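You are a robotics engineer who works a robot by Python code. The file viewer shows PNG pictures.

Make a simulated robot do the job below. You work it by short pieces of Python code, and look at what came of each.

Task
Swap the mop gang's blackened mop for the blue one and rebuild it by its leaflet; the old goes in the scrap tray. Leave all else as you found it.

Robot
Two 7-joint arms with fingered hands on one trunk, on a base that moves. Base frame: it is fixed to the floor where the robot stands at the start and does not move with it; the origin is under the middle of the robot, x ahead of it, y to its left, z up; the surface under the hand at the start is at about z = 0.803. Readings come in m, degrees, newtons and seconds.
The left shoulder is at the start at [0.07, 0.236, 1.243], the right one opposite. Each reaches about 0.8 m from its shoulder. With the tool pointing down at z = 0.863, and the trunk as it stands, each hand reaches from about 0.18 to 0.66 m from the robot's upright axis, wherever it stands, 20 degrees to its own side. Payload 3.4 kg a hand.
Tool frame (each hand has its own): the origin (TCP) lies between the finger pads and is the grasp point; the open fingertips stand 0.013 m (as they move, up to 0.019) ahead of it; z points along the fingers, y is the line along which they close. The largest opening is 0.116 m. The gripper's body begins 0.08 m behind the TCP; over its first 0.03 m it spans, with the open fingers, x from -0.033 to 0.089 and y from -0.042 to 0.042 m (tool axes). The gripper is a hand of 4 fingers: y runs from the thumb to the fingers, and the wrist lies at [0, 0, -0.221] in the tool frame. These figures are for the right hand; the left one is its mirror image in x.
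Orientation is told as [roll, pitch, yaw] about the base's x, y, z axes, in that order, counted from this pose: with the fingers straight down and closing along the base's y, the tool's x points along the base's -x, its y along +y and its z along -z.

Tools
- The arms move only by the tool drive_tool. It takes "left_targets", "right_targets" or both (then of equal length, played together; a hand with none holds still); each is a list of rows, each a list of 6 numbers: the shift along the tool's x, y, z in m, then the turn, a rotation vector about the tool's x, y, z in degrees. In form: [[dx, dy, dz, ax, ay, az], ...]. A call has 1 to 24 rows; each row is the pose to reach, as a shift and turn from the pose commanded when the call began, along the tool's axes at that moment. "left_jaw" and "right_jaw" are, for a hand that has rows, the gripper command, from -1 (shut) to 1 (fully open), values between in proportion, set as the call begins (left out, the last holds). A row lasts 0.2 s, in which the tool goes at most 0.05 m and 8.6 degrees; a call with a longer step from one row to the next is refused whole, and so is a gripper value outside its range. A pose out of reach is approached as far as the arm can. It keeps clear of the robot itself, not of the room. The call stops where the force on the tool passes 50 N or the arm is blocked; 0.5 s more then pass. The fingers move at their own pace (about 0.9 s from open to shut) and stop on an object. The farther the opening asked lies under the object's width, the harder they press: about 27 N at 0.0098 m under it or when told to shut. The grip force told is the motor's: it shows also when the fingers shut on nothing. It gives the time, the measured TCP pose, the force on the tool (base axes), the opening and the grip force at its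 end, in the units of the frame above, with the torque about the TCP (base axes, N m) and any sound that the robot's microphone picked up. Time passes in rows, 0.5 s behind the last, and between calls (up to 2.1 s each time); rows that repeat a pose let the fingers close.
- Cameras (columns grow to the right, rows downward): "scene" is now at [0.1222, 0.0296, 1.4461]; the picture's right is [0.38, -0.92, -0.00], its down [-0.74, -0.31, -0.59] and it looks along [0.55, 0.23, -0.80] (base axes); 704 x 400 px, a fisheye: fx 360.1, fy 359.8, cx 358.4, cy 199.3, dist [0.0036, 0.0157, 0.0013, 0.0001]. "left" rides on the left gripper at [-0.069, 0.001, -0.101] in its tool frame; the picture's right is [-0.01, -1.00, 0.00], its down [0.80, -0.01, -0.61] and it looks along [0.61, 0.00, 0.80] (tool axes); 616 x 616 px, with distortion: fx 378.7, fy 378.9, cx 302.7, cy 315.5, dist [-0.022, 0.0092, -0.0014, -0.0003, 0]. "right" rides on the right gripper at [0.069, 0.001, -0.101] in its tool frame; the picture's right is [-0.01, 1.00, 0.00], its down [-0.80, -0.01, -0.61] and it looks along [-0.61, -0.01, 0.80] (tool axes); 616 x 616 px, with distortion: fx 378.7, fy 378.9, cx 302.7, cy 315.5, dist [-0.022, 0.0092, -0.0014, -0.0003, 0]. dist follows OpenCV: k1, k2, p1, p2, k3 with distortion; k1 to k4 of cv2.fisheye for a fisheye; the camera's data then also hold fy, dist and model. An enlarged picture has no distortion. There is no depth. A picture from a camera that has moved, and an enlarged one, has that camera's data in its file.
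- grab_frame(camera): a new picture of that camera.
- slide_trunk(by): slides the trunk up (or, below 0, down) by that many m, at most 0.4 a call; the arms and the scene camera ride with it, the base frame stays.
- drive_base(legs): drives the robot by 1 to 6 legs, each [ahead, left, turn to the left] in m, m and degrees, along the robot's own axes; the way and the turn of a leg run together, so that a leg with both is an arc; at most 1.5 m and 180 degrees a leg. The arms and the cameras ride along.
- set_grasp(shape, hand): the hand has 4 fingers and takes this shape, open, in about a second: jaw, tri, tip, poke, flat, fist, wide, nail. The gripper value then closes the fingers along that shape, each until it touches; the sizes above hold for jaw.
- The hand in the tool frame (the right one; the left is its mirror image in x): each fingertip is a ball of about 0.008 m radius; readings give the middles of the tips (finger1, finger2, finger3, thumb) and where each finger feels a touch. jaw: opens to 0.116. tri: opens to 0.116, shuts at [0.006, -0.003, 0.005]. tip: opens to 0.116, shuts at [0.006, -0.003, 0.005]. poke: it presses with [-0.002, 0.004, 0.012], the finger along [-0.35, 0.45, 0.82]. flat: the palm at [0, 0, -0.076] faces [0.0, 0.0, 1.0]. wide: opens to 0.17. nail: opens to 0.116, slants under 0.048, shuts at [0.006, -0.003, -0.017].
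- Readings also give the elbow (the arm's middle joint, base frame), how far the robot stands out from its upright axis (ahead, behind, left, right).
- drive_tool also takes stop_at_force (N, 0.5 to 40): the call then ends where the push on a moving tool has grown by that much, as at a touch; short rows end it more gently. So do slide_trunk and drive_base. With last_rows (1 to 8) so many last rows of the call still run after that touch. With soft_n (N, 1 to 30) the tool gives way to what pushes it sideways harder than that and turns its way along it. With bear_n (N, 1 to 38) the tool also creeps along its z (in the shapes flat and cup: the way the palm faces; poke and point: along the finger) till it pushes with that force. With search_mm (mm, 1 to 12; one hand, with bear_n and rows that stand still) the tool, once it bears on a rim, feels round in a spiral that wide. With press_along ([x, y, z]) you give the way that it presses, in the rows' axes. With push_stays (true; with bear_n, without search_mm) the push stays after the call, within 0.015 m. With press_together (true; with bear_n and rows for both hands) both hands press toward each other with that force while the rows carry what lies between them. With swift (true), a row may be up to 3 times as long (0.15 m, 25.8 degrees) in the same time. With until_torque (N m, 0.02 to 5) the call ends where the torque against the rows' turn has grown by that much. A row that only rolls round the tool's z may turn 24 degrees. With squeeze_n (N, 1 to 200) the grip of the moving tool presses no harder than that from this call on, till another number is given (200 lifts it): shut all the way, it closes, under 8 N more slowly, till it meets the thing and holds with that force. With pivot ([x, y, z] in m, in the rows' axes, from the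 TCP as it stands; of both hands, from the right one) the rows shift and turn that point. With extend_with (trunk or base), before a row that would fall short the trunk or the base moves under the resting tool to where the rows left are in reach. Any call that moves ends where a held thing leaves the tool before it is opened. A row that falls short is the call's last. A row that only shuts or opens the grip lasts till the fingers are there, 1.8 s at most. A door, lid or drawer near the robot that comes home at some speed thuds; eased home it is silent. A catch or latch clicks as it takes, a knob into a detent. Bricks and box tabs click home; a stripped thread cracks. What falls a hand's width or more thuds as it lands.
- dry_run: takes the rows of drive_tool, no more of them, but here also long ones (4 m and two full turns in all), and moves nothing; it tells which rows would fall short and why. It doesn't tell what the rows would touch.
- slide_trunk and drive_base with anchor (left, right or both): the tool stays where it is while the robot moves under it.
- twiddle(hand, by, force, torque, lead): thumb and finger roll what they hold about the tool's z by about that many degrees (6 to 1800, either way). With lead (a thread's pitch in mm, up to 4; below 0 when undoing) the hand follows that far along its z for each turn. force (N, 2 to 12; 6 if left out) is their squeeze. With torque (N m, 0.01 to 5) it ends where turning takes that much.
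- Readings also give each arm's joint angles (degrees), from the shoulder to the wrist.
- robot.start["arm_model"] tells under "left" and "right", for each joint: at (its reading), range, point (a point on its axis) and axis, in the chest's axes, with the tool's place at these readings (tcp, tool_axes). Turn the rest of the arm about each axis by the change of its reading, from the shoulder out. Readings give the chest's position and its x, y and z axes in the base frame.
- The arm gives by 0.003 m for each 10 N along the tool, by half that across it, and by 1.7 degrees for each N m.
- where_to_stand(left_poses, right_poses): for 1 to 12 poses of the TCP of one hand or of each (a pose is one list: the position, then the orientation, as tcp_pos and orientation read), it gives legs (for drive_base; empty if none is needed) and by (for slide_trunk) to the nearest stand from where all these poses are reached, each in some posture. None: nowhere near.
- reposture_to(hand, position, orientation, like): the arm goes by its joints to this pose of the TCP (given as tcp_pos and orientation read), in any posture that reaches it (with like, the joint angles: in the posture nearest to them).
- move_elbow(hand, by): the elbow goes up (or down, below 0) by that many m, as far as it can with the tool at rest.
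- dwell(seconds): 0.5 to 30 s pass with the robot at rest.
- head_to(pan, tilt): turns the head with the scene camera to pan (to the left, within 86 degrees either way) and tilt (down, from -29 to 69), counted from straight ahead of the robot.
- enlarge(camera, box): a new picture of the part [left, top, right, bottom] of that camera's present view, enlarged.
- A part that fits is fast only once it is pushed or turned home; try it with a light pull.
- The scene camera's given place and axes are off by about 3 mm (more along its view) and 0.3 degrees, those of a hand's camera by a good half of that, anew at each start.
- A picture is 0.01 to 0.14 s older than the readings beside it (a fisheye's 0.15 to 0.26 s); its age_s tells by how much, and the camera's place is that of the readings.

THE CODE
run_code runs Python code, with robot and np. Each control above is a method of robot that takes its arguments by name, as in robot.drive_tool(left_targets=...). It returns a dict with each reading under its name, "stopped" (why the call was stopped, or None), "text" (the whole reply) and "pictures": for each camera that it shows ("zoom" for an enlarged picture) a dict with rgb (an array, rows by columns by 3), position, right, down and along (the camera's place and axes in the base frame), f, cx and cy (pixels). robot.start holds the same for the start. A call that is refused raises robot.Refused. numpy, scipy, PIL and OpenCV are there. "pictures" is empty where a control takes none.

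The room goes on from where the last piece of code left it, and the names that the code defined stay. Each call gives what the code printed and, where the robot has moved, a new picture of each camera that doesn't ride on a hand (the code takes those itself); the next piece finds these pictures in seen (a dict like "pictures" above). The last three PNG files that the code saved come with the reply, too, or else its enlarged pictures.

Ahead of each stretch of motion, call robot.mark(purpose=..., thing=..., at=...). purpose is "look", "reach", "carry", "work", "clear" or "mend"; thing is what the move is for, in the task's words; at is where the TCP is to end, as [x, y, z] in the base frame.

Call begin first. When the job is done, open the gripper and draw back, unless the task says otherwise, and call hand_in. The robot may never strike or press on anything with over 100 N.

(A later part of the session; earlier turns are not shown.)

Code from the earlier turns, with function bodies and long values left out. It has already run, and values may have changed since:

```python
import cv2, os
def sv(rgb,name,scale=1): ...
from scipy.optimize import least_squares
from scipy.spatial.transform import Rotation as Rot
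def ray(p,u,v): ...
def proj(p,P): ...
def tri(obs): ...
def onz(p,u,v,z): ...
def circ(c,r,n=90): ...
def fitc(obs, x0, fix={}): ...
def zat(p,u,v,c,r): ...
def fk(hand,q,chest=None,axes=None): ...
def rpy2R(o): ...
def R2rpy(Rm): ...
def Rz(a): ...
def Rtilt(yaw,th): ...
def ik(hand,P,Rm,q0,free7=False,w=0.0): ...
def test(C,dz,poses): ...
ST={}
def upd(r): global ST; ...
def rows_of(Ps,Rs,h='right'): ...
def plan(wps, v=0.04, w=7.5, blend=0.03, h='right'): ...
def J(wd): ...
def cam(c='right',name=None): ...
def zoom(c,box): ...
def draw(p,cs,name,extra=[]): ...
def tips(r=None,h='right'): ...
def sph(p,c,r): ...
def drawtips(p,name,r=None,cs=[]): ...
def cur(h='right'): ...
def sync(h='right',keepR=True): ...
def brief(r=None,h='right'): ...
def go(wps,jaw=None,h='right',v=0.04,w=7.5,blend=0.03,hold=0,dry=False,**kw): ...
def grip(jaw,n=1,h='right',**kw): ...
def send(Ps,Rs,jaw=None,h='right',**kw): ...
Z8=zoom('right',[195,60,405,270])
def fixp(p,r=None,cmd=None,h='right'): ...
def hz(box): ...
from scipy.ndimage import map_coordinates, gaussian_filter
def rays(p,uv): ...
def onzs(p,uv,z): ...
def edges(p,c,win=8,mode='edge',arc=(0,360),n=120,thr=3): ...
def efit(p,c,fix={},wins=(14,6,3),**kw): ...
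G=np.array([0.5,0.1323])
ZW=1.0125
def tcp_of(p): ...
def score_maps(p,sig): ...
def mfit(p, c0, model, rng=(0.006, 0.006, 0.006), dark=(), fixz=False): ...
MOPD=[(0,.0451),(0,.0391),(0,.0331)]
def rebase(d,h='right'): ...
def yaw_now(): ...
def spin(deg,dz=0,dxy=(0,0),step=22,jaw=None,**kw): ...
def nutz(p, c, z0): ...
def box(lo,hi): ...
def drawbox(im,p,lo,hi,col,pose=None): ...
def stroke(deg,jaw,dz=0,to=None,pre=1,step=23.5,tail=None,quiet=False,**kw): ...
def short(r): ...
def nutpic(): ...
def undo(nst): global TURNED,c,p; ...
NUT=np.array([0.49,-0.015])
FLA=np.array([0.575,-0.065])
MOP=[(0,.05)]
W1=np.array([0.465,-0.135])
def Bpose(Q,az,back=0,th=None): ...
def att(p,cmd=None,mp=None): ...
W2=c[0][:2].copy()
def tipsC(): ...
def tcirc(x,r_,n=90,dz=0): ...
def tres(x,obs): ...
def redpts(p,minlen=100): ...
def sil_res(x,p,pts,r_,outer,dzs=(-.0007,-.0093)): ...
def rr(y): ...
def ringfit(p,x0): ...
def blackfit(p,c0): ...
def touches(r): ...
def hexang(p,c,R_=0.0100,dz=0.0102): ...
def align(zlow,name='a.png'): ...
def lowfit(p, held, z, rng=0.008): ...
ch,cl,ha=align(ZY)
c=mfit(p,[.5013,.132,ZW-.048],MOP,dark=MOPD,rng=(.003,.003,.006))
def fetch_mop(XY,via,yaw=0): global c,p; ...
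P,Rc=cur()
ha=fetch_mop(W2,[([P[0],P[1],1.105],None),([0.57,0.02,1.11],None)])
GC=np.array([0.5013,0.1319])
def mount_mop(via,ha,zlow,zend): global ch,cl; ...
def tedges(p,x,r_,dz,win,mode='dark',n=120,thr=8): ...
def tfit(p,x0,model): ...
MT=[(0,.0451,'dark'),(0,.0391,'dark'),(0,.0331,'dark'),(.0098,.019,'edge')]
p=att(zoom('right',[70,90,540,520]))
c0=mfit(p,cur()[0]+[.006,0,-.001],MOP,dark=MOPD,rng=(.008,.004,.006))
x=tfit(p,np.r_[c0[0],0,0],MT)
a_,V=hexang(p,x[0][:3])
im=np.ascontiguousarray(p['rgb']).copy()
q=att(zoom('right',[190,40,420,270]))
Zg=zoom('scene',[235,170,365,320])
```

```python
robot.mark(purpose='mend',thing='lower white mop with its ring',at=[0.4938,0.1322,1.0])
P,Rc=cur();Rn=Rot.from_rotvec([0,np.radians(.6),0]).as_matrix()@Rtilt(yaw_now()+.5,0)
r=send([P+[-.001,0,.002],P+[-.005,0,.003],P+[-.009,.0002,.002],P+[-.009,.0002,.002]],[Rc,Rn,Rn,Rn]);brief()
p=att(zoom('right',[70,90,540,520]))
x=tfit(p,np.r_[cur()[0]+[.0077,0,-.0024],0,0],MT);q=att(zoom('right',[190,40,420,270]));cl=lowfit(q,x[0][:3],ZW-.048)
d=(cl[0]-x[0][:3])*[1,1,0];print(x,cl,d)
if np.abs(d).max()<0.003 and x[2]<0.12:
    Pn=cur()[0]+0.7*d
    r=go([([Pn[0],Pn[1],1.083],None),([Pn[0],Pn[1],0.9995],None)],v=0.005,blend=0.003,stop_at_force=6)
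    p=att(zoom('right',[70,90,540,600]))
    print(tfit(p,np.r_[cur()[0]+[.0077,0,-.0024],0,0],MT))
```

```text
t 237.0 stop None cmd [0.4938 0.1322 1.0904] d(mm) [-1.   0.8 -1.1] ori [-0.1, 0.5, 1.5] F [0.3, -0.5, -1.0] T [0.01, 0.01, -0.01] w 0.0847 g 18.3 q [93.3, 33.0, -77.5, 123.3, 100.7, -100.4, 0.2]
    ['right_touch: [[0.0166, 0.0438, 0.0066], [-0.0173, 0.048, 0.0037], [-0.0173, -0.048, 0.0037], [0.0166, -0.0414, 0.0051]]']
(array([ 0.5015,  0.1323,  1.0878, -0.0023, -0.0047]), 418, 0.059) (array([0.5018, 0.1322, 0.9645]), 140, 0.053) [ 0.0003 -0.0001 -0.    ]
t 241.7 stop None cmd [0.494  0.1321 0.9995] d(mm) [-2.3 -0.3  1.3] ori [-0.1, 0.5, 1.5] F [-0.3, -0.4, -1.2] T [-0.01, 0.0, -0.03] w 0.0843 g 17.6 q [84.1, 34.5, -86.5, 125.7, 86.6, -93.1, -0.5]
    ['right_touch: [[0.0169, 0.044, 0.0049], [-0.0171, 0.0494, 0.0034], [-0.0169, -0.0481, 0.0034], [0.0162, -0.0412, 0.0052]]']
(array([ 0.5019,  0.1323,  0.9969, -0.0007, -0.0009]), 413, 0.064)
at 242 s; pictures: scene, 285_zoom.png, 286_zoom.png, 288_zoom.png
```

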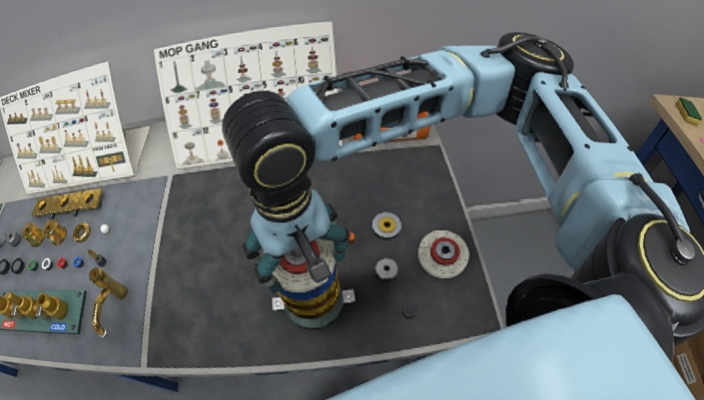

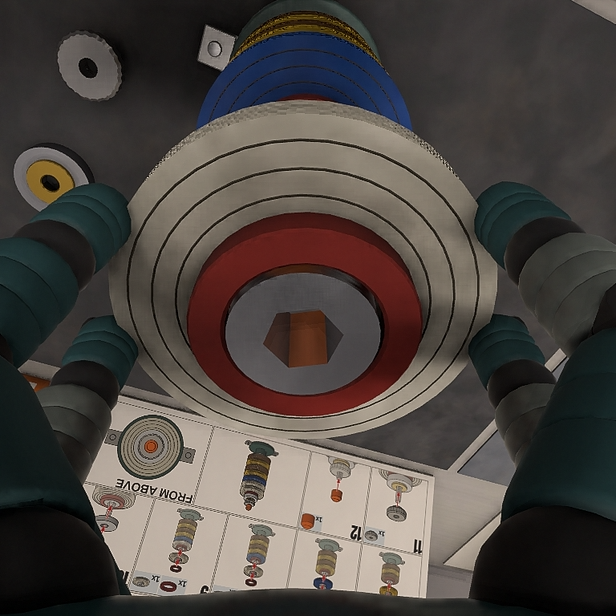

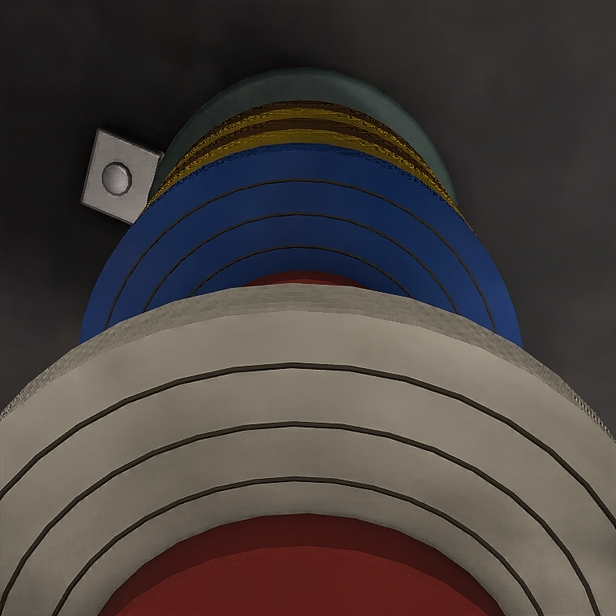

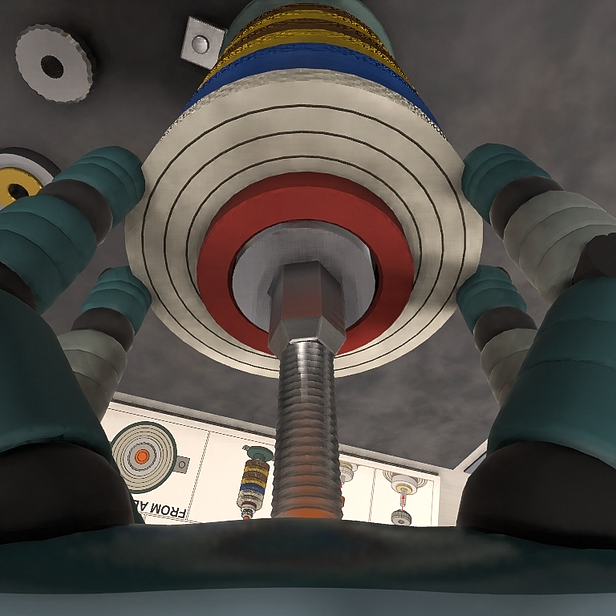

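```python
robot.mark(purpose='clear',thing='lower white mop with its ring',at=[*G,1.10])
r=grip(1)
p=att(zoom('right',[130,60,480,410]));sv(p['rgb'],'a.png')
c=mfit(p,[.5018,.1322,ZW-.024],MOP,dark=MOPD,rng=(.003,.003,.009));print(c)
if abs(c[0][2]-(ZW-.024))<0.0025:
    robot.mark(purpose='reach',thing='upper white mop with its ring',at=[*W1,0.818])
    P,Rc=cur()
    ha=fetch_mop(W1+[0.001,0.001],[([P[0],P[1],1.105],None),([0.48,0.0,1.11],None)])
    sv(p['rgb'],'b.png')
```

```text
t 242.9 stop None cmd [0.494  0.1321 0.9995] d(mm) [-2.4 -0.4  1.6] ori [-0.1, 0.5, 1.5] F [0.7, 0.5, 0.4] T [-0.02, 0.03, 0.03] w 0.1158 g 0.0 q [84.1, 34.6, -86.4, 125.7, 86.7, -93.1, -0.5]
    ['left_mean force: [-0.07, -0.04, 0.13]', 'right_mean force: [-0.18, 0.19, -0.5]']
    tips [[0.0189, 0.0658, 0.0049], [-0.019, 0.0669, 0.0042], [-0.0199, -0.066, 0.0053], [0.019, -0.0663, 0.0046]]
(array([0.5017, 0.1338, 0.988 ]), 413, 0.059)
t 247.1 stop None cmd [ 0.466 -0.134  0.842] d(mm) [2.9 0.2 2. ] ori [-0.1, 0.0, 0.3] F [0.5, -0.7, 0.2] T [0.0, 0.01, -0.01] w 0.1158 g 0.0 q [55.6, 86.9, -90.4, 128.3, 65.1, -64.6, -43.1]
    ['left_mean force: [-0.28, -0.04, -0.18]', 'right_mean force: [0.06, 0.27, -0.5]']
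(array([ 0.462 , -0.1322,  0.8146]), 441, 0.056) hex 39.5
t 248.8 stop None cmd [ 0.462  -0.1322  0.8166] d(mm) [2.5 0.1 1.1] ori [-0.1, -0.1, 0.3] F [0.2, -0.5, 0.5] T [0.02, -0.01, 0.01] w 0.1158 g 0.0 q [52.6, 84.3, -92.2, 125.6, 61.3, -61.2, -41.4]
off [ 0.0007  0.0003 -0.    ]
t 249.8 stop None cmd [ 0.462  -0.1322  0.8166] d(mm) [2.5 0.2 1.1] ori [-0.1, -0.1, 0.3] F [-0.1, 0.1, 1.1] T [0.04, -0.02, 0.0] w 0.0912 g 20.3 q [52.6, 84.4, -92.2, 125.5, 61.4, -61.1, -41.5]
    ['left_mean force: [0.03, 0.21, 0.25]', 'right_mean force: [0.21, -0.09, 0.17]', 'right_touch: [[0.0169, 0.0458, 0.0039], [-0.0172, 0.0466, 0.0038], [-0.0164, -0.0465, 0.0042], [0.017, -0.0468, 0.0038]]']
    tips [[0.0199, 0.0509, 0.006], [-0.018, 0.0518, 0.0052], [-0.0186, -0.0522, 0.0053], [0.0191, -0.0513, 0.0051]]
(array([ 0.4627, -0.1328,  0.8166]), 418, 0.06) in hand [ 0.0007 -0.0006 -0.    ] hex 39.0 4
at 250 s; pictures: scene, a.png, b.png
```

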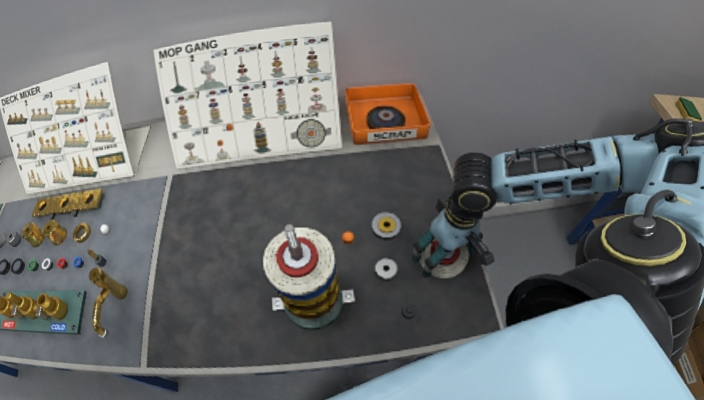

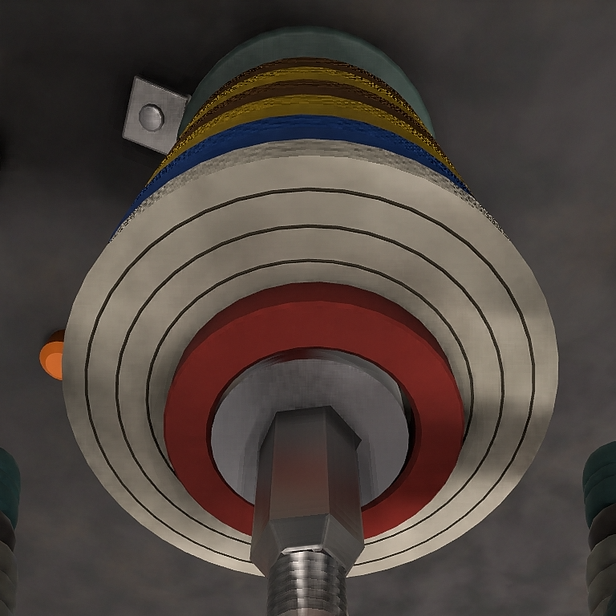

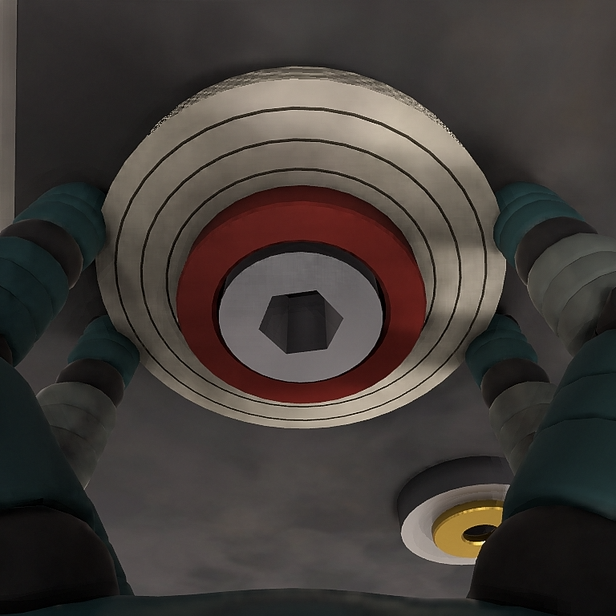

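```python
Zg=zoom('scene',[258,215,342,305])
cs=mfit(Zg,[.5036,.1337,.9826],MOP,dark=MOPD,rng=(.004,.004,.005));print(cs)
x,nn,e=ringfit(Zg,np.r_[cs[0]+[0,0,.0095],0,0]);print(x-np.r_[cs[0],0,0],e)
print(efit(Zg,[*cs[0][:2],cs[0][2]+.0098,.019],{3:.019},wins=(5,3)))
```

```text
(array([0.5026, 0.1349, 0.9832]), 446, 0.054)
[0.0011 0.0006 0.0071 0.0009 0.0104] 0.27226751728532184
(array([0.5019, 0.1349, 0.9946, 0.019 ]), 111, 0.013)
at 250 s; pictures: 299_zoom.png
```

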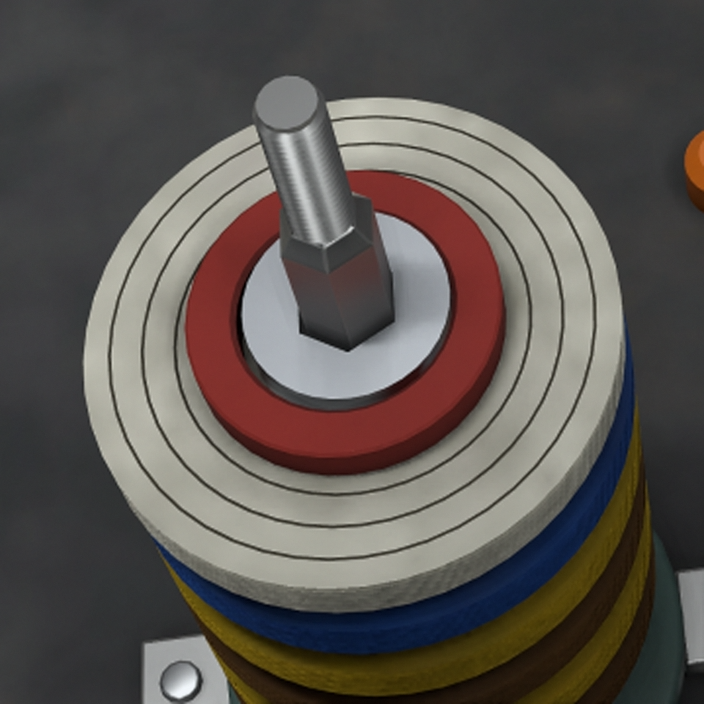

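```python
robot.mark(purpose='carry',thing='upper white mop with its ring',at=[*G,1.0125])
P,Rc=cur()
r=go([([P[0],P[1],0.88],None),([0.475,-0.06,1.08],None),([0.495,0.07,1.115],None),([0.5005,0.1328,1.098],Rtilt(.3,0))],v=0.03,blend=0.025,hold=2)
p=att(zoom('right',[70,90,540,520]))
c0=mfit(p,cur()[0]+[0,0,-.001],MOP,dark=MOPD,rng=(.010,.005,.005))
x=tfit(p,np.r_[c0[0],0,0],MT);q=att(zoom('right',[190,40,420,270]));cl=lowfit(q,x[0][:3],ZW-.024)
d=(cl[0]-x[0][:3])*[1,1,0];print(x,'in hand',x[0][:3]-cur()[0],hexang(p,x[0][:3])[0],cl,d)
if np.abs(d).max()<0.004 and x[2]<0.12 and cl[2]<0.1 and not r['stopped']:
    Pn=cur()[0]+0.7*d
    r=go([([Pn[0],Pn[1],1.087],None),([Pn[0],Pn[1],1.008],None)],v=0.005,blend=0.003,stop_at_force=5)
    p=att(zoom('right',[70,90,540,600]))
    print(tfit(p,np.r_[cur()[0]+x[0][:3]-(Pn-0.7*d),0,0],MT))
```

```text
t 255.4 stop None cmd [0.5005 0.1328 1.098 ] d(mm) [-2.5  0.9  1.3] ori [0.0, 0.0, 0.7] F [-0.2, -0.6, -1.2] T [-0.01, -0.01, 0.01] w 0.0903 g 20.0 q [94.0, 32.3, -76.2, 121.8, 101.3, -101.8, 0.4]
    ['left_mean force: [0.09, -0.01, -0.11]', 'right_mean force: [0.15, 0.23, -1.08]', 'right_touch: [[0.0175, 0.0462, 0.0035], [-0.0165, 0.0472, 0.0038], [-0.0172, -0.0471, 0.0042], [0.0171, -0.0463, 0.0044]]']
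(array([ 0.5017,  0.1321,  1.098 , -0.0038,  0.0045]), 419, 0.056) in hand [ 0.0012 -0.0007 -0.    ] 39.5 (array([0.5017, 0.1323, 0.9885]), 110, 0.037) [ 0.      0.0002 -0.    ]
t 260.0 stop stopped in row 20 (right hand): the force on the tool changed by as much as was asked; the commanded pose now lies on the row's line, as far along as the tool got cmd [0.5005 0.1329 1.0132] d(mm) [ 0.2 -0.2  0. ] ori [0.1, 0.0, 0.7] F [-2.9, 1.7, -0.6] T [0.01, 0.02, -0.02] w 0.0902 g 19.6 q [85.0, 34.1, -84.4, 124.5, 88.0, -94.6, -0.5]
    ['right_touch: [[0.0171, 0.0459, 0.0038], [-0.0171, 0.0466, 0.0032], [-0.017, -0.047, 0.0039], [0.0175, -0.0461, 0.0037]]', "stopped in row 20 (right hand): the force on the tool changed by as much as was asked; the commanded pose now lies on the row's line, as far along as the tool got"]
(array([ 0.5018,  0.1323,  1.0132, -0.0039,  0.0025]), 411, 0.062)
at 260 s; pictures: scene, 301_zoom.png, 302_zoom.png, 304_zoom.png
```

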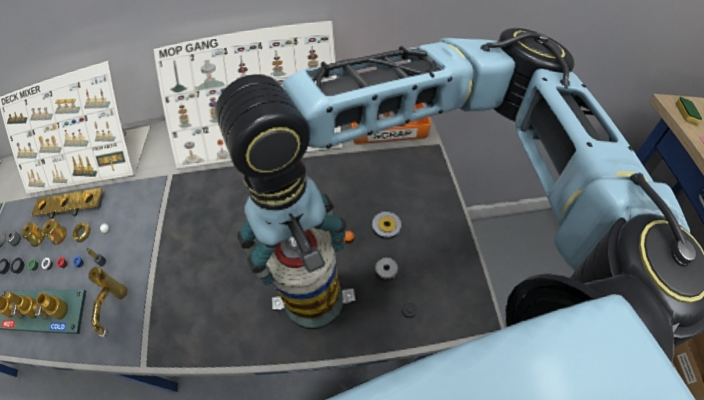

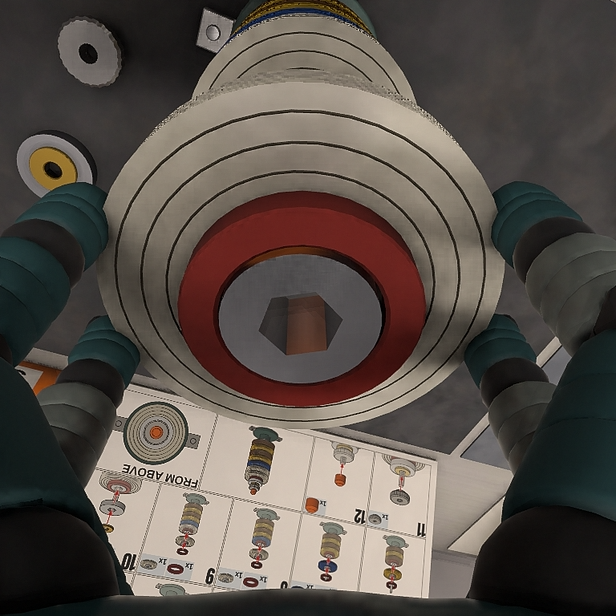

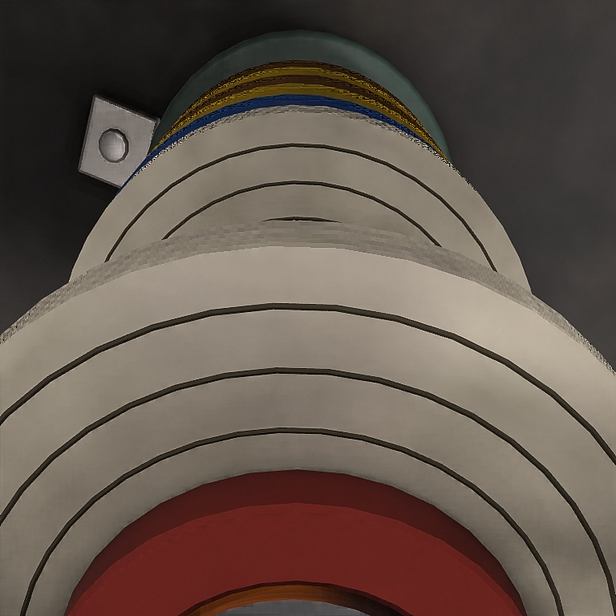

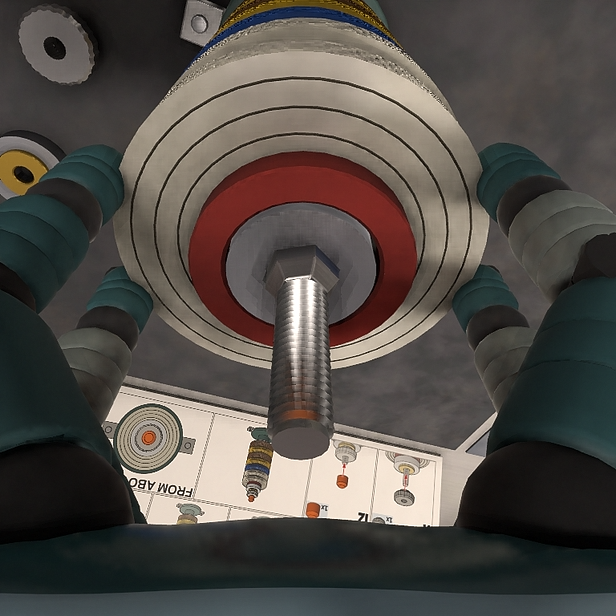

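```python
robot.mark(purpose='clear',thing='upper white mop with its ring',at=[*G,1.10])
r=grip(J(0.112))
p=att(zoom('right',[70,90,540,520]));sv(p['rgb'],'a.png')
c=mfit(p,[.5018,.1322,ZW],MOP,dark=MOPD,rng=(.003,.003,.004));print(c)
robot.mark(purpose='reach',thing='flange with washer',at=[*FLA,0.817])
P,Rc=cur()
r=go([([P[0],P[1],1.105],None),([0.55,0.02,1.11],None)],v=0.045,blend=0.025) if False else None
r=go([([P[0],P[1],1.105],None),([0.55,0.02,1.11],None),([*FLA,0.90],Rtilt(0,0)),([*FLA,0.838],None)],v=0.045,blend=0.025,hold=2)
FW=[(0,.029)]
def flfit(p,c0):
    cf=mfit(p,c0,[(0,.029),(-.012,.029)],rng=(.007,.007,.004))
    cf2=efit(p,[*cf[0],.029],{3:.029},wins=(4,3))
    cw=mfit(p,cf2[0][:3]+[0,0,.0036],[(0,.0175),(0,.0072)],rng=(.005,.005,0),fixz=True)
    return cf2[0][:3],cw[0],(cf2[1:],cw[1:])
p=att(zoom('right',[170,130,440,400]));cf,cw,e=flfit(p,[*FLA,.815]);print(cf,cw,e)
draw(p,[(*cf,.029),(*cw,.0175),(*cw,.0072)],'b.png')
```

```text
t 261.2 stop None cmd [0.5005 0.1329 1.0132] d(mm) [-0.  -0.7  1.6] ori [0.0, 0.0, 0.7] F [0.3, -0.8, 0.1] T [0.0, -0.01, 0.0] w 0.1106 g 0.0 q [85.0, 34.1, -84.5, 124.5, 88.0, -94.7, -0.5]
    ['left_mean force: [-0.03, 0.03, -0.01]', 'right_mean force: [-1.19, 0.34, 0.05]']
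    tips [[0.0194, 0.0633, 0.0053], [-0.019, 0.0633, 0.004], [-0.0194, -0.0648, 0.004], [0.0175, -0.0644, 0.0042]]
(array([0.5012, 0.1326, 1.0134]), 416, 0.065)
t 265.0 stop None cmd [ 0.575 -0.065  0.838] d(mm) [2.5 1.2 2.8] ori [0.0, -0.1, 0.2] F [-0.1, -0.4, 0.9] T [-0.01, -0.01, -0.04] w 0.1109 g 0.1 q [67.5, 61.4, -93.7, 108.5, 71.4, -71.4, -39.6]
    ['left_mean force: [-0.08, 0.03, 0.02]', 'right_mean force: [0.26, -0.1, -0.42]']
[ 0.5723 -0.0662  0.8138] [ 0.5705 -0.0658  0.8174] ((120, 0.039), (234, 0.134))
at 265 s; pictures: scene, a.png, b.png
```

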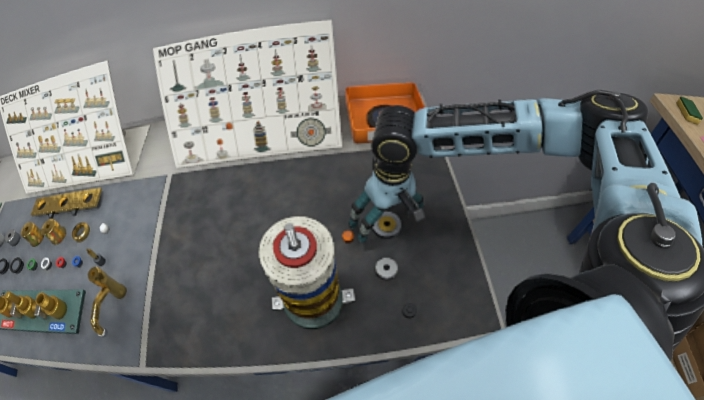

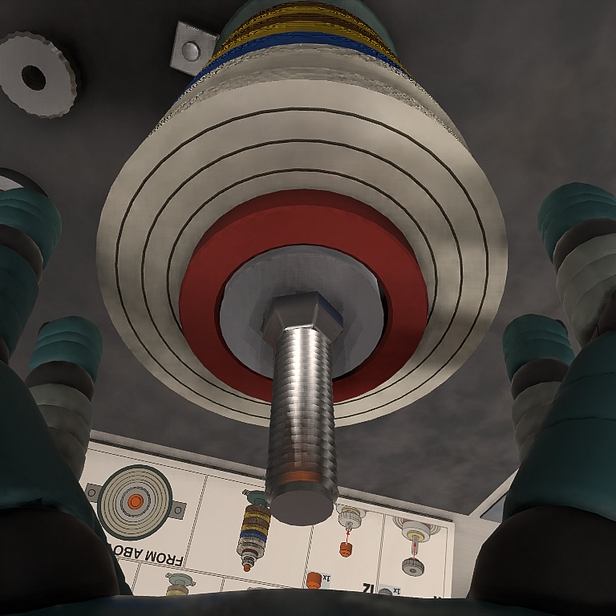

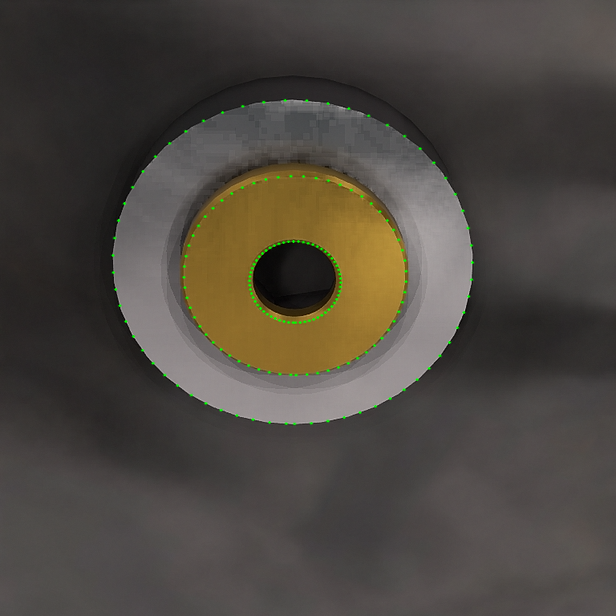

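```python
T=np.array([cf[0]+.0003,cf[1]+.0002,0.0])
P,Rc=cur()
r=send([P+[-.001,0,0],np.r_[T[:2],.836],np.r_[T[:2],.828],np.r_[T[:2],.821]],[Rc]*4,J(0.064));brief()
r=go([([*T[:2],0.811],None)],v=0.002,stop_at_force=1.8)
p=att(zoom('right',[150,130,460,440]));cf,cw,e=flfit(p,[*T[:2],.8145]);print(cf,cw,e,'off',cf-cur()[0])
P,Rc=cur()
r=go([([cf[0],cf[1],P[2]+.0003],None)],jaw=J(0.034),hold=2,squeeze_n=16)
p=att(zoom('right',[150,130,460,440]));cf,cw,e=flfit(p,[*T[:2],.8145]);print(cf,cw,e,'in hand',cf-cur()[0],touches(r))
draw(p,[(*cf,.029),(*cw,.0175),(*cw,.0072)],'b.png')
```

```text
t 267.3 stop None cmd [ 0.5726 -0.066   0.821 ] d(mm) [1.2 2.  1.3] ori [0.0, -0.1, 0.2] F [-0.2, 0.0, -1.2] T [-0.01, 0.03, 0.01] w 0.0636 g 0.1 q [65.5, 60.4, -94.4, 107.0, 69.8, -69.3, -39.4]
t 269.1 stop stopped in row 6 (right hand): the force on the tool changed by as much as was asked; the commanded pose now lies on the row's line, as far along as the tool got cmd [ 0.5726 -0.066   0.8164] d(mm) [2.4 1.1 0. ] ori [0.0, -0.1, 0.2] F [0.6, 0.3, 1.0] T [0.03, -0.03, 0.01] w 0.0639 g 0.1 q [64.9, 60.1, -94.5, 106.2, 69.4, -68.6, -39.7]
    ["stopped in row 6 (right hand): the force on the tool changed by as much as was asked; the commanded pose now lies on the row's line, as far along as the tool got"]
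[ 0.572  -0.0665  0.8158] [ 0.5702 -0.0661  0.8194] ((120, 0.035), (240, 0.113)) off [-0.0007 -0.0005 -0.0006]
t 270.2 stop None cmd [ 0.572  -0.0665  0.8167] d(mm) [ 2.   2.5 -0.2] ori [0.1, -0.1, 0.2] F [0.3, -0.1, 0.4] T [0.05, -0.01, 0.01] w 0.0422 g 15.7 q [64.9, 60.2, -94.5, 106.3, 69.4, -68.5, -39.7]
    ['left_mean force: [-0.26, -0.02, 0.21]', 'right_mean force: [0.1, 0.64, 0.96]', 'right_touch: [[0.016, 0.0247, 0.0053], [-0.0157, 0.0251, 0.0044], [-0.0156, -0.0243, 0.0034], [0.0174, -0.0236, 0.0045]]']
[ 0.5716 -0.0667  0.8164] [ 0.5699 -0.0663  0.82  ] ((100, 0.037), (236, 0.116)) in hand [-0.0003 -0.0002 -0.0003] [array([ 0.5559, -0.0419,  0.8114]), array([ 0.5876, -0.0414,  0.8124]), array([ 0.5876, -0.0908,  0.8133]), array([ 0.5546, -0.0902,  0.8121])]
at 270 s; pictures: scene, b.png
```

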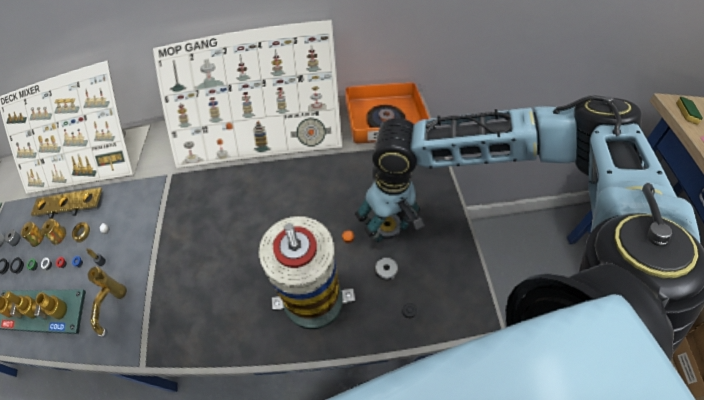

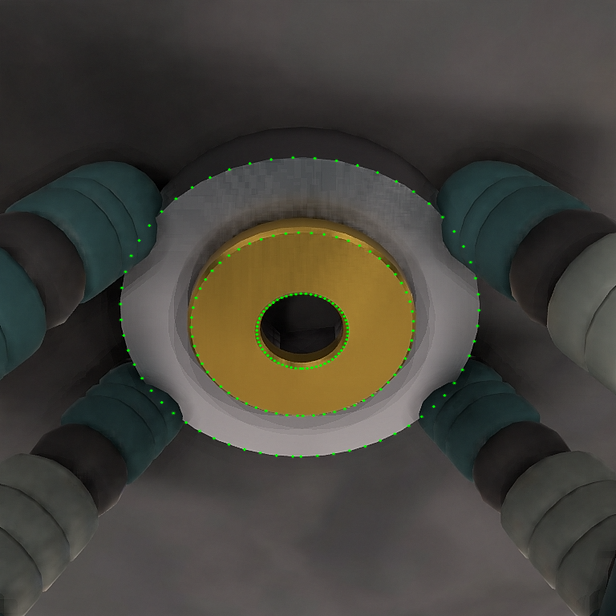

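```python
robot.mark(purpose='carry',thing='flange with washer',at=[*G,1.036])
P,Rc=cur()
r=go([([P[0],P[1],0.90],None),([0.55,-0.01,1.10],None),([0.5015,0.132,1.108],None),([0.5015,0.1322,1.093],None)],v=0.024,blend=0.025,hold=1)
HELDR=.029
p=att(zoom('right',[150,130,460,440]));cf,cw,e=flfit(p,cur()[0]+[0,0,-.0005]);print(cf,cw,e,'in hand',cf-cur()[0],'washer off',cw-cf)
draw(p,[(*cf,.029),(*cw,.0175),(*cw,.0072)],'b.png')
q=att(zoom('right',[170,50,440,320]));cl=lowfit(q,cf,ZW+.0005);print(cl,'spindle-flange',cl[0]-cf,'spindle-washer',cl[0]-cw)
draw(q,[(*cl[0],.05),(*cl[0],.0391)],'a.png')
```

```text
t 276.2 stop None cmd [0.5015 0.1322 1.093 ] d(mm) [ 2.2  1.  -1.2] ori [0.0, -0.1, 0.2] F [0.3, 0.4, -0.7] T [-0.01, 0.02, -0.02] w 0.0422 g 16.2 q [95.1, 32.9, -78.0, 121.3, 101.2, -100.2, -0.3]
    ['right_touch: [[0.0163, 0.0247, 0.0041], [-0.0159, 0.0243, 0.0045], [-0.0165, -0.0237, 0.0036], [0.0182, -0.0224, 0.0039]]']
[0.5013 0.1319 1.0927] [0.5016 0.1326 1.0963] ((90, 0.055), (235, 0.118)) in hand [-0.0002 -0.0003 -0.0003] washer off [0.0003 0.0007 0.0036]
(array([0.4995, 0.1316, 1.013 ]), 405, 0.099) spindle-flange [-0.0018 -0.0004 -0.0797] spindle-washer [-0.0021 -0.0011 -0.0833]
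at 276 s; pictures: scene, b.png, a.png
```

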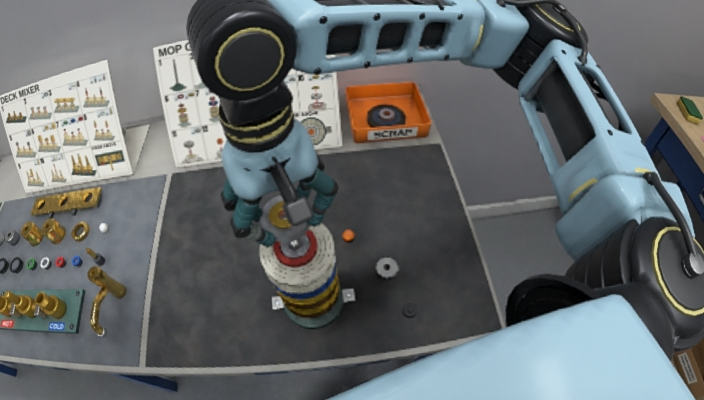

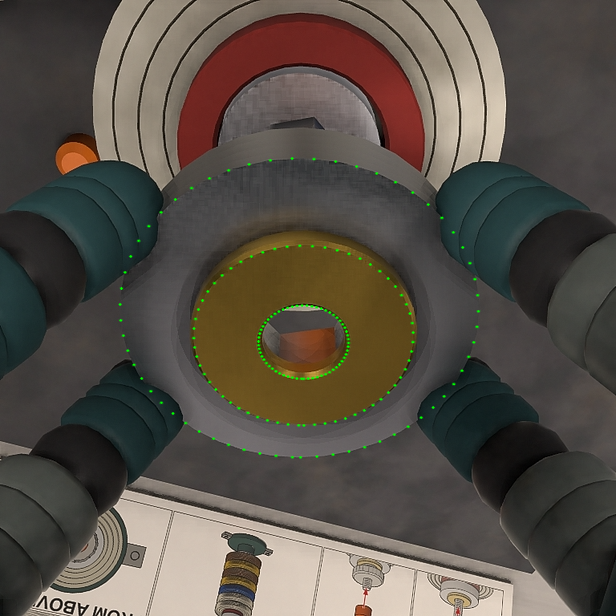

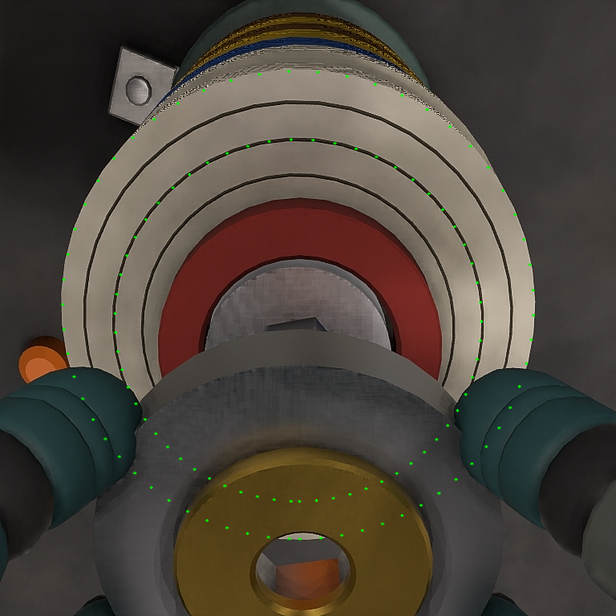

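```python
r=go([([0.5005,0.1316,1.086],None),([0.5005,0.1316,1.0745],None)],v=0.004,blend=0.003,stop_at_force=4)
p=att(zoom('right',[150,130,460,440]));cf,cw,e=flfit(p,cur()[0]+[0,0,-.0005]);sv(p['rgb'],'a.png')
q=att(zoom('right',[150,50,460,360]));cl=lowfit(q,cf,ZW+.0005);d=(cl[0]-cw)*[1,1,0];print(cl,'spindle-flange',cl[0]-cf,'spindle-washer',d)
if not r['stopped'] and np.abs(d).max()<0.0025:
    Pn=cur()[0]+0.8*d
    r=go([([Pn[0],Pn[1],1.073],None),([Pn[0],Pn[1],1.062],None)],v=0.003,blend=0.001,stop_at_force=4)
    p=att(zoom('right',[150,130,460,440]));cf,cw,e=flfit(p,cur()[0]+[0,0,-.0005]);sv(p['rgb'],'b.png')
    q=att(zoom('right',[150,50,460,360]));cl=lowfit(q,cf,ZW+.0005);print(cl,'spindle-flange',cl[0]-cf,'spindle-washer',cl[0]-cw,e)
```

```text
t 278.1 stop None cmd [0.5005 0.1316 1.0745] d(mm) [0.6 1.4 0.3] ori [0.0, -0.1, 0.2] F [-0.3, -0.3, -1.1] T [0.0, -0.01, 0.0] w 0.0421 g 15.7 q [93.3, 33.3, -79.6, 122.9, 98.8, -98.7, 0.3]
    ['right_touch: [[0.0162, 0.0239, 0.0041], [-0.016, 0.0239, 0.004], [-0.0157, -0.0236, 0.004], [0.0183, -0.024, 0.0041]]']
(array([0.5012, 0.1311, 1.013 ]), 344, 0.036) spindle-flange [ 0.0009 -0.0002 -0.0612] spindle-washer [ 0.0007 -0.0009 -0.    ]
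t 280.0 stop None cmd [0.501  0.1308 1.062 ] d(mm) [-0.3  0.5 -0.8] ori [0.0, -0.1, 0.2] F [-0.8, -1.0, -0.9] T [0.04, 0.01, 0.01] w 0.0421 g 15.7 q [92.0, 34.0, -80.7, 123.7, 96.9, -97.7, 0.0]
    ['right_touch: [[0.0163, 0.024, 0.0043], [-0.0153, 0.0253, 0.0043], [-0.0159, -0.0242, 0.0036], [0.017, -0.0228, 0.0038]]']
(array([0.5015, 0.1322, 1.013 ]), 312, 0.044) spindle-flange [ 0.0007  0.0016 -0.0489] spindle-washer [ 0.0001  0.0005 -0.0525] ((93, 0.058), (215, 0.104))
at 280 s; pictures: scene, a.png, b.png
```

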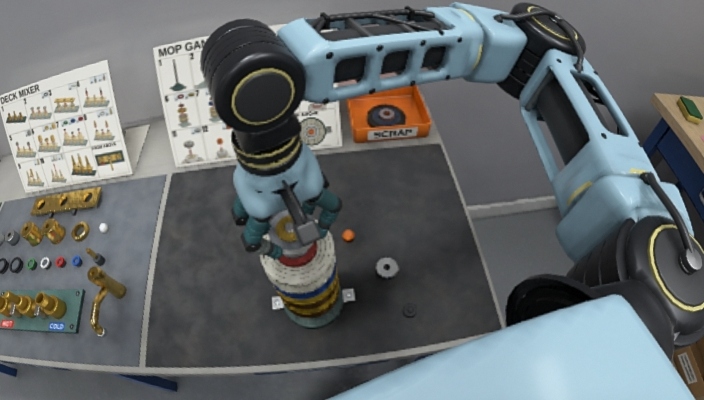

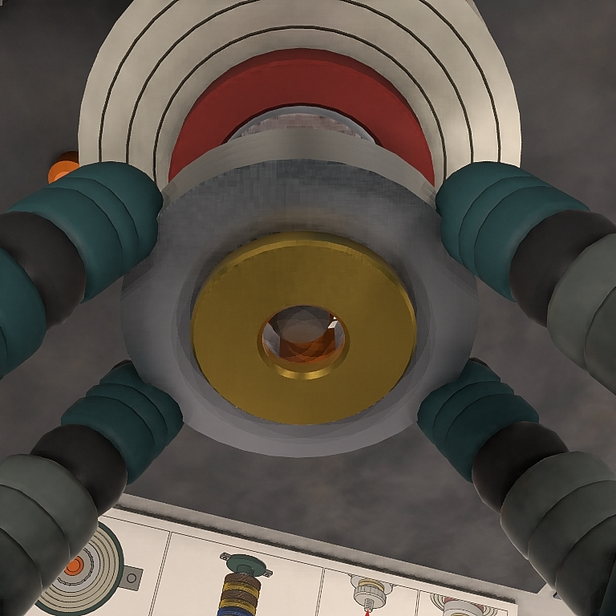

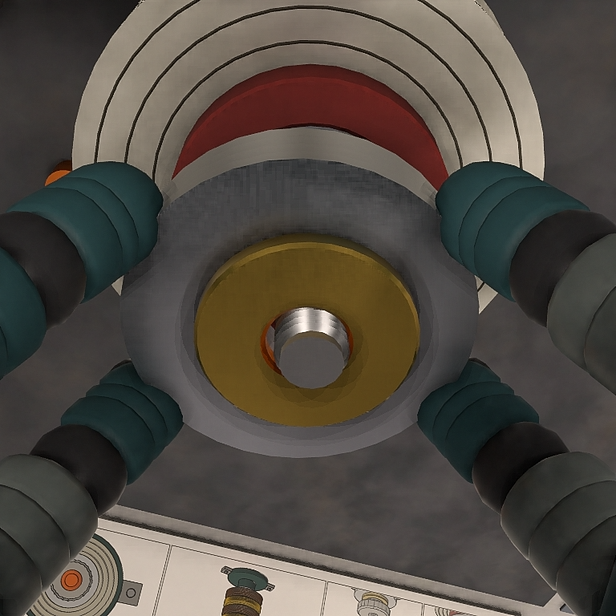

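```python
r=go([([0.5015,0.132,1.054],None),([0.5015,0.132,1.031],None)],v=0.004,blend=0.003,stop_at_force=5)
p=att(zoom('right',[150,100,460,410]));sv(p['rgb'],'a.png')
c=mfit(p,[.5015,.1322,ZW],[(0,.05)],dark=MOPD,rng=(.003,.003,.004));cf=efit(p,[*c[0][:2],cur()[0][2]-.0003,.029],{3:.029},wins=(6,3));print(c,cf,'flange above mop',cf[0][2]-c[0][2])
```

```text
t 282.4 stop stopped in row 9 (right hand): the force on the tool changed by as much as was asked; the commanded pose now lies on the row's line, as far along as the tool got cmd [0.5015 0.132  1.0353] d(mm) [-0.5  1.2  0. ] ori [0.0, 0.0, 0.2] F [-2.7, 1.3, -0.7] T [-0.03, 0.01, 0.02] w 0.0425 g 15.5 q [89.2, 34.1, -83.3, 124.0, 92.8, -95.5, -0.2]
    ['right_touch: [[0.0165, 0.0244, 0.004], [-0.0156, 0.0238, 0.0042], [-0.0155, -0.0242, 0.004], [0.0167, -0.0234, 0.0041]]', "stopped in row 9 (right hand): the force on the tool changed by as much as was asked; the commanded pose now lies on the row's line, as far along as the tool got"]
(array([0.5013, 0.1318, 1.013 ]), 254, 0.071) (array([0.5012, 0.1318, 1.0353, 0.029 ]), 97, 0.045) flange above mop 0.02229718300775696
at 282 s; pictures: scene, a.png
```

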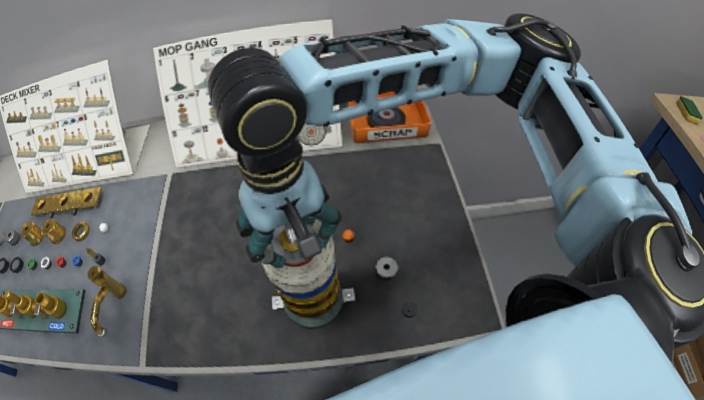

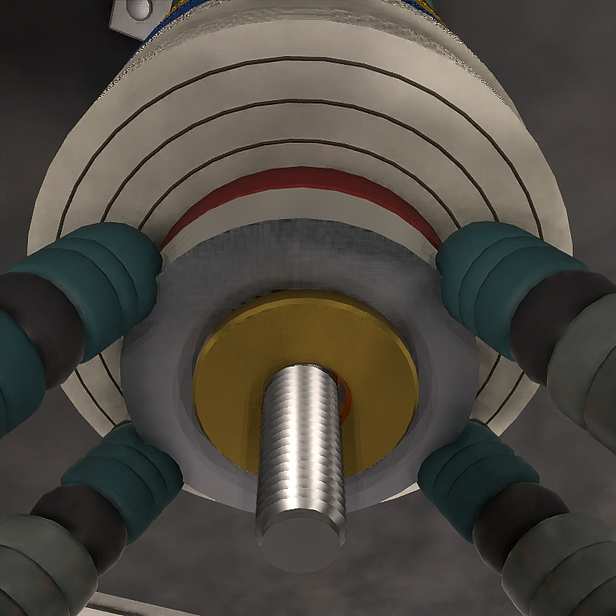

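```python
robot.mark(purpose='clear',thing='flange with washer',at=[*G,1.10])
r=grip(J(0.062))
robot.mark(purpose='reach',thing='knurled nut',at=[*NUT,0.8177])
P,Rc=cur()
r=go([([P[0],P[1],1.105],Rtilt(8,0)),([0.495,0.02,1.10],Rtilt(35,0)),([*NUT,0.90],Rtilt(85,0)),([*NUT,0.838],Rtilt(90,0))],v=0.045,blend=0.025,hold=2)
def nutfit(p,c0,rng=(.007,.007,.003)):
    c=mfit(p,c0,[(0,.0192),(0,.006)],rng=rng);return c
p=att(zoom('right',[190,150,420,380]));c=nutfit(p,[*NUT,.820]);print(c)
draw(p,[(*c[0],.0192),(*c[0],.006)],'a.png')
Zg=zoom('scene',[255,205,335,285]);sv(Zg['rgb'],'b.png')
```

```text
t 283.6 stop None cmd [0.5015 0.132  1.0353] d(mm) [-0.5  0.8 -0.4] ori [0.0, -0.1, 0.2] F [0.6, -0.3, -0.4] T [-0.04, -0.01, 0.03] w 0.0632 g 0.1 q [89.1, 34.1, -83.3, 124.2, 92.7, -95.5, 0.0]
    ['left_mean force: [-0.44, -0.17, -0.03]', 'right_mean force: [-0.66, 0.96, -0.18]']
    tips [[0.0193, 0.0388, 0.0047], [-0.0194, 0.039, 0.0049], [-0.0185, -0.0405, 0.0052], [0.0189, -0.0389, 0.0051]]
t 287.9 stop None cmd [ 0.49  -0.015  0.838] d(mm) [ 0.9 -1.2 -0.8] ori [0.0, 0.4, 90.3] F [-0.5, -0.3, -0.1] T [0.02, -0.01, 0.03] w 0.063 g 0.1 q [61.8, 63.6, -94.9, 126.8, 60.8, -74.4, -112.4]
    ['left_mean force: [0.08, 0.23, -0.1]', 'right_mean force: [0.22, 0.38, -0.31]']
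(array([ 0.4891, -0.0154,  0.8263]), 223, 0.097)
at 288 s; pictures: scene, a.png, b.png
```

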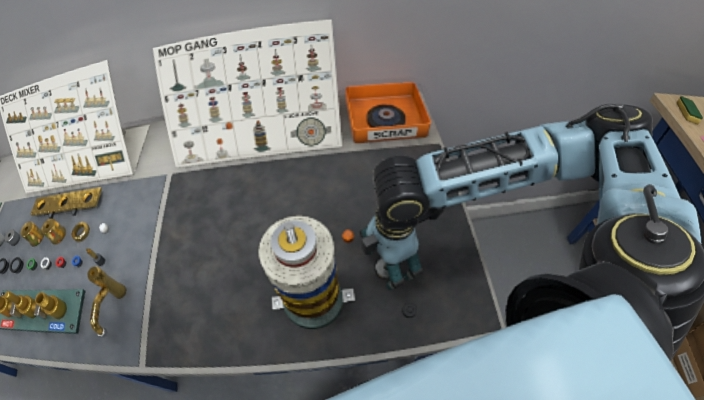

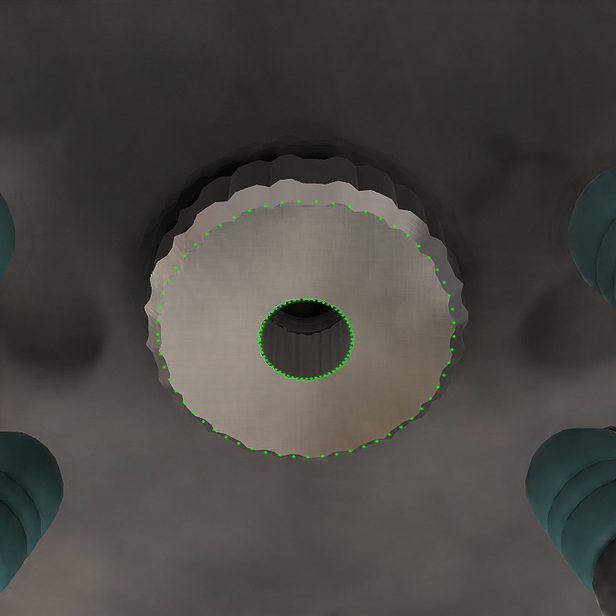

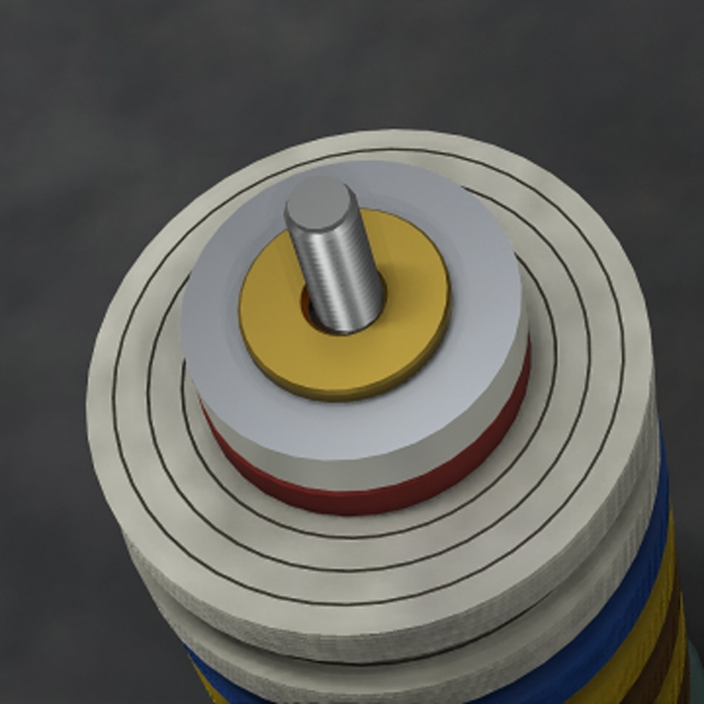

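```python
def nutfit(p,c0,rng=(.006,.006,.004)): return mfit(p,c0,[(0,.0200),(0,.00625)],rng=rng)
c=nutfit(p,[.489,-.013,.821]);print(c)
q=att(Z8,(np.array([0.5034,0.1347,1.108]),Rtilt(0,0)));print('ref',nutfit(q,[.5013,.1328,1.058]),'white there 0.5013 0.1328 1.0123')
r=go([([c[0][0],c[0][1],0.8185],None)],jaw=J(0.046),v=0.008,stop_at_force=3)
p=att(zoom('right',[190,170,420,400]));c=nutfit(p,[*cur()[0][:2],.821]);print(c,c[0]-cur()[0])
P,Rc=cur()
r=go([([c[0][0],c[0][1],P[2]],None)],jaw=J(0.016),hold=2,squeeze_n=20)
p=att(zoom('right',[190,170,420,400]));c=nutfit(p,[*cur()[0][:2],.821]);print(c,'in hand',c[0]-cur()[0])
draw(p,[(*c[0],.02),(*c[0],.00625)],'a.png')
```

```text
(array([ 0.489 , -0.0125,  0.8216]), 223, 0.099)
ref (array([0.5016, 0.1326, 1.0574]), 181, 0.15) white there 0.5013 0.1328 1.0123
t 289.3 stop None cmd [ 0.489  -0.0125  0.8185] d(mm) [0.9 0.  0.9] ori [0.0, 0.4, 90.3] F [0.1, 0.4, 0.3] T [0.02, 0.0, -0.02] w 0.0451 g 0.1 q [59.9, 61.7, -95.9, 124.4, 58.5, -72.6, -111.7]
(array([ 0.4889, -0.0136,  0.8209]), 216, 0.104) [-0.0001 -0.0011  0.0024]
t 290.6 stop None cmd [ 0.4889 -0.0136  0.8185] d(mm) [ 1.2  0.2 -0.1] ori [0.0, 0.3, 90.3] F [0.5, 1.0, -0.2] T [0.02, -0.01, 0.01] w 0.0261 g 13.9 q [59.8, 61.8, -96.0, 124.2, 58.4, -72.4, -111.9]
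    ['left_mean force: [-0.18, 0.21, -0.1]', 'right_mean force: [-0.43, 0.07, 0.5]', 'right_touch: [[0.0159, 0.0169, 0.0049], [-0.0148, 0.0147, 0.0047], [-0.0145, -0.016, 0.004], [0.0166, -0.0163, 0.0047]]']
(array([ 0.4895, -0.0147,  0.8223]), 220, 0.104) in hand [ 0.0006 -0.0011  0.0038]
at 291 s; pictures: scene, a.png
```

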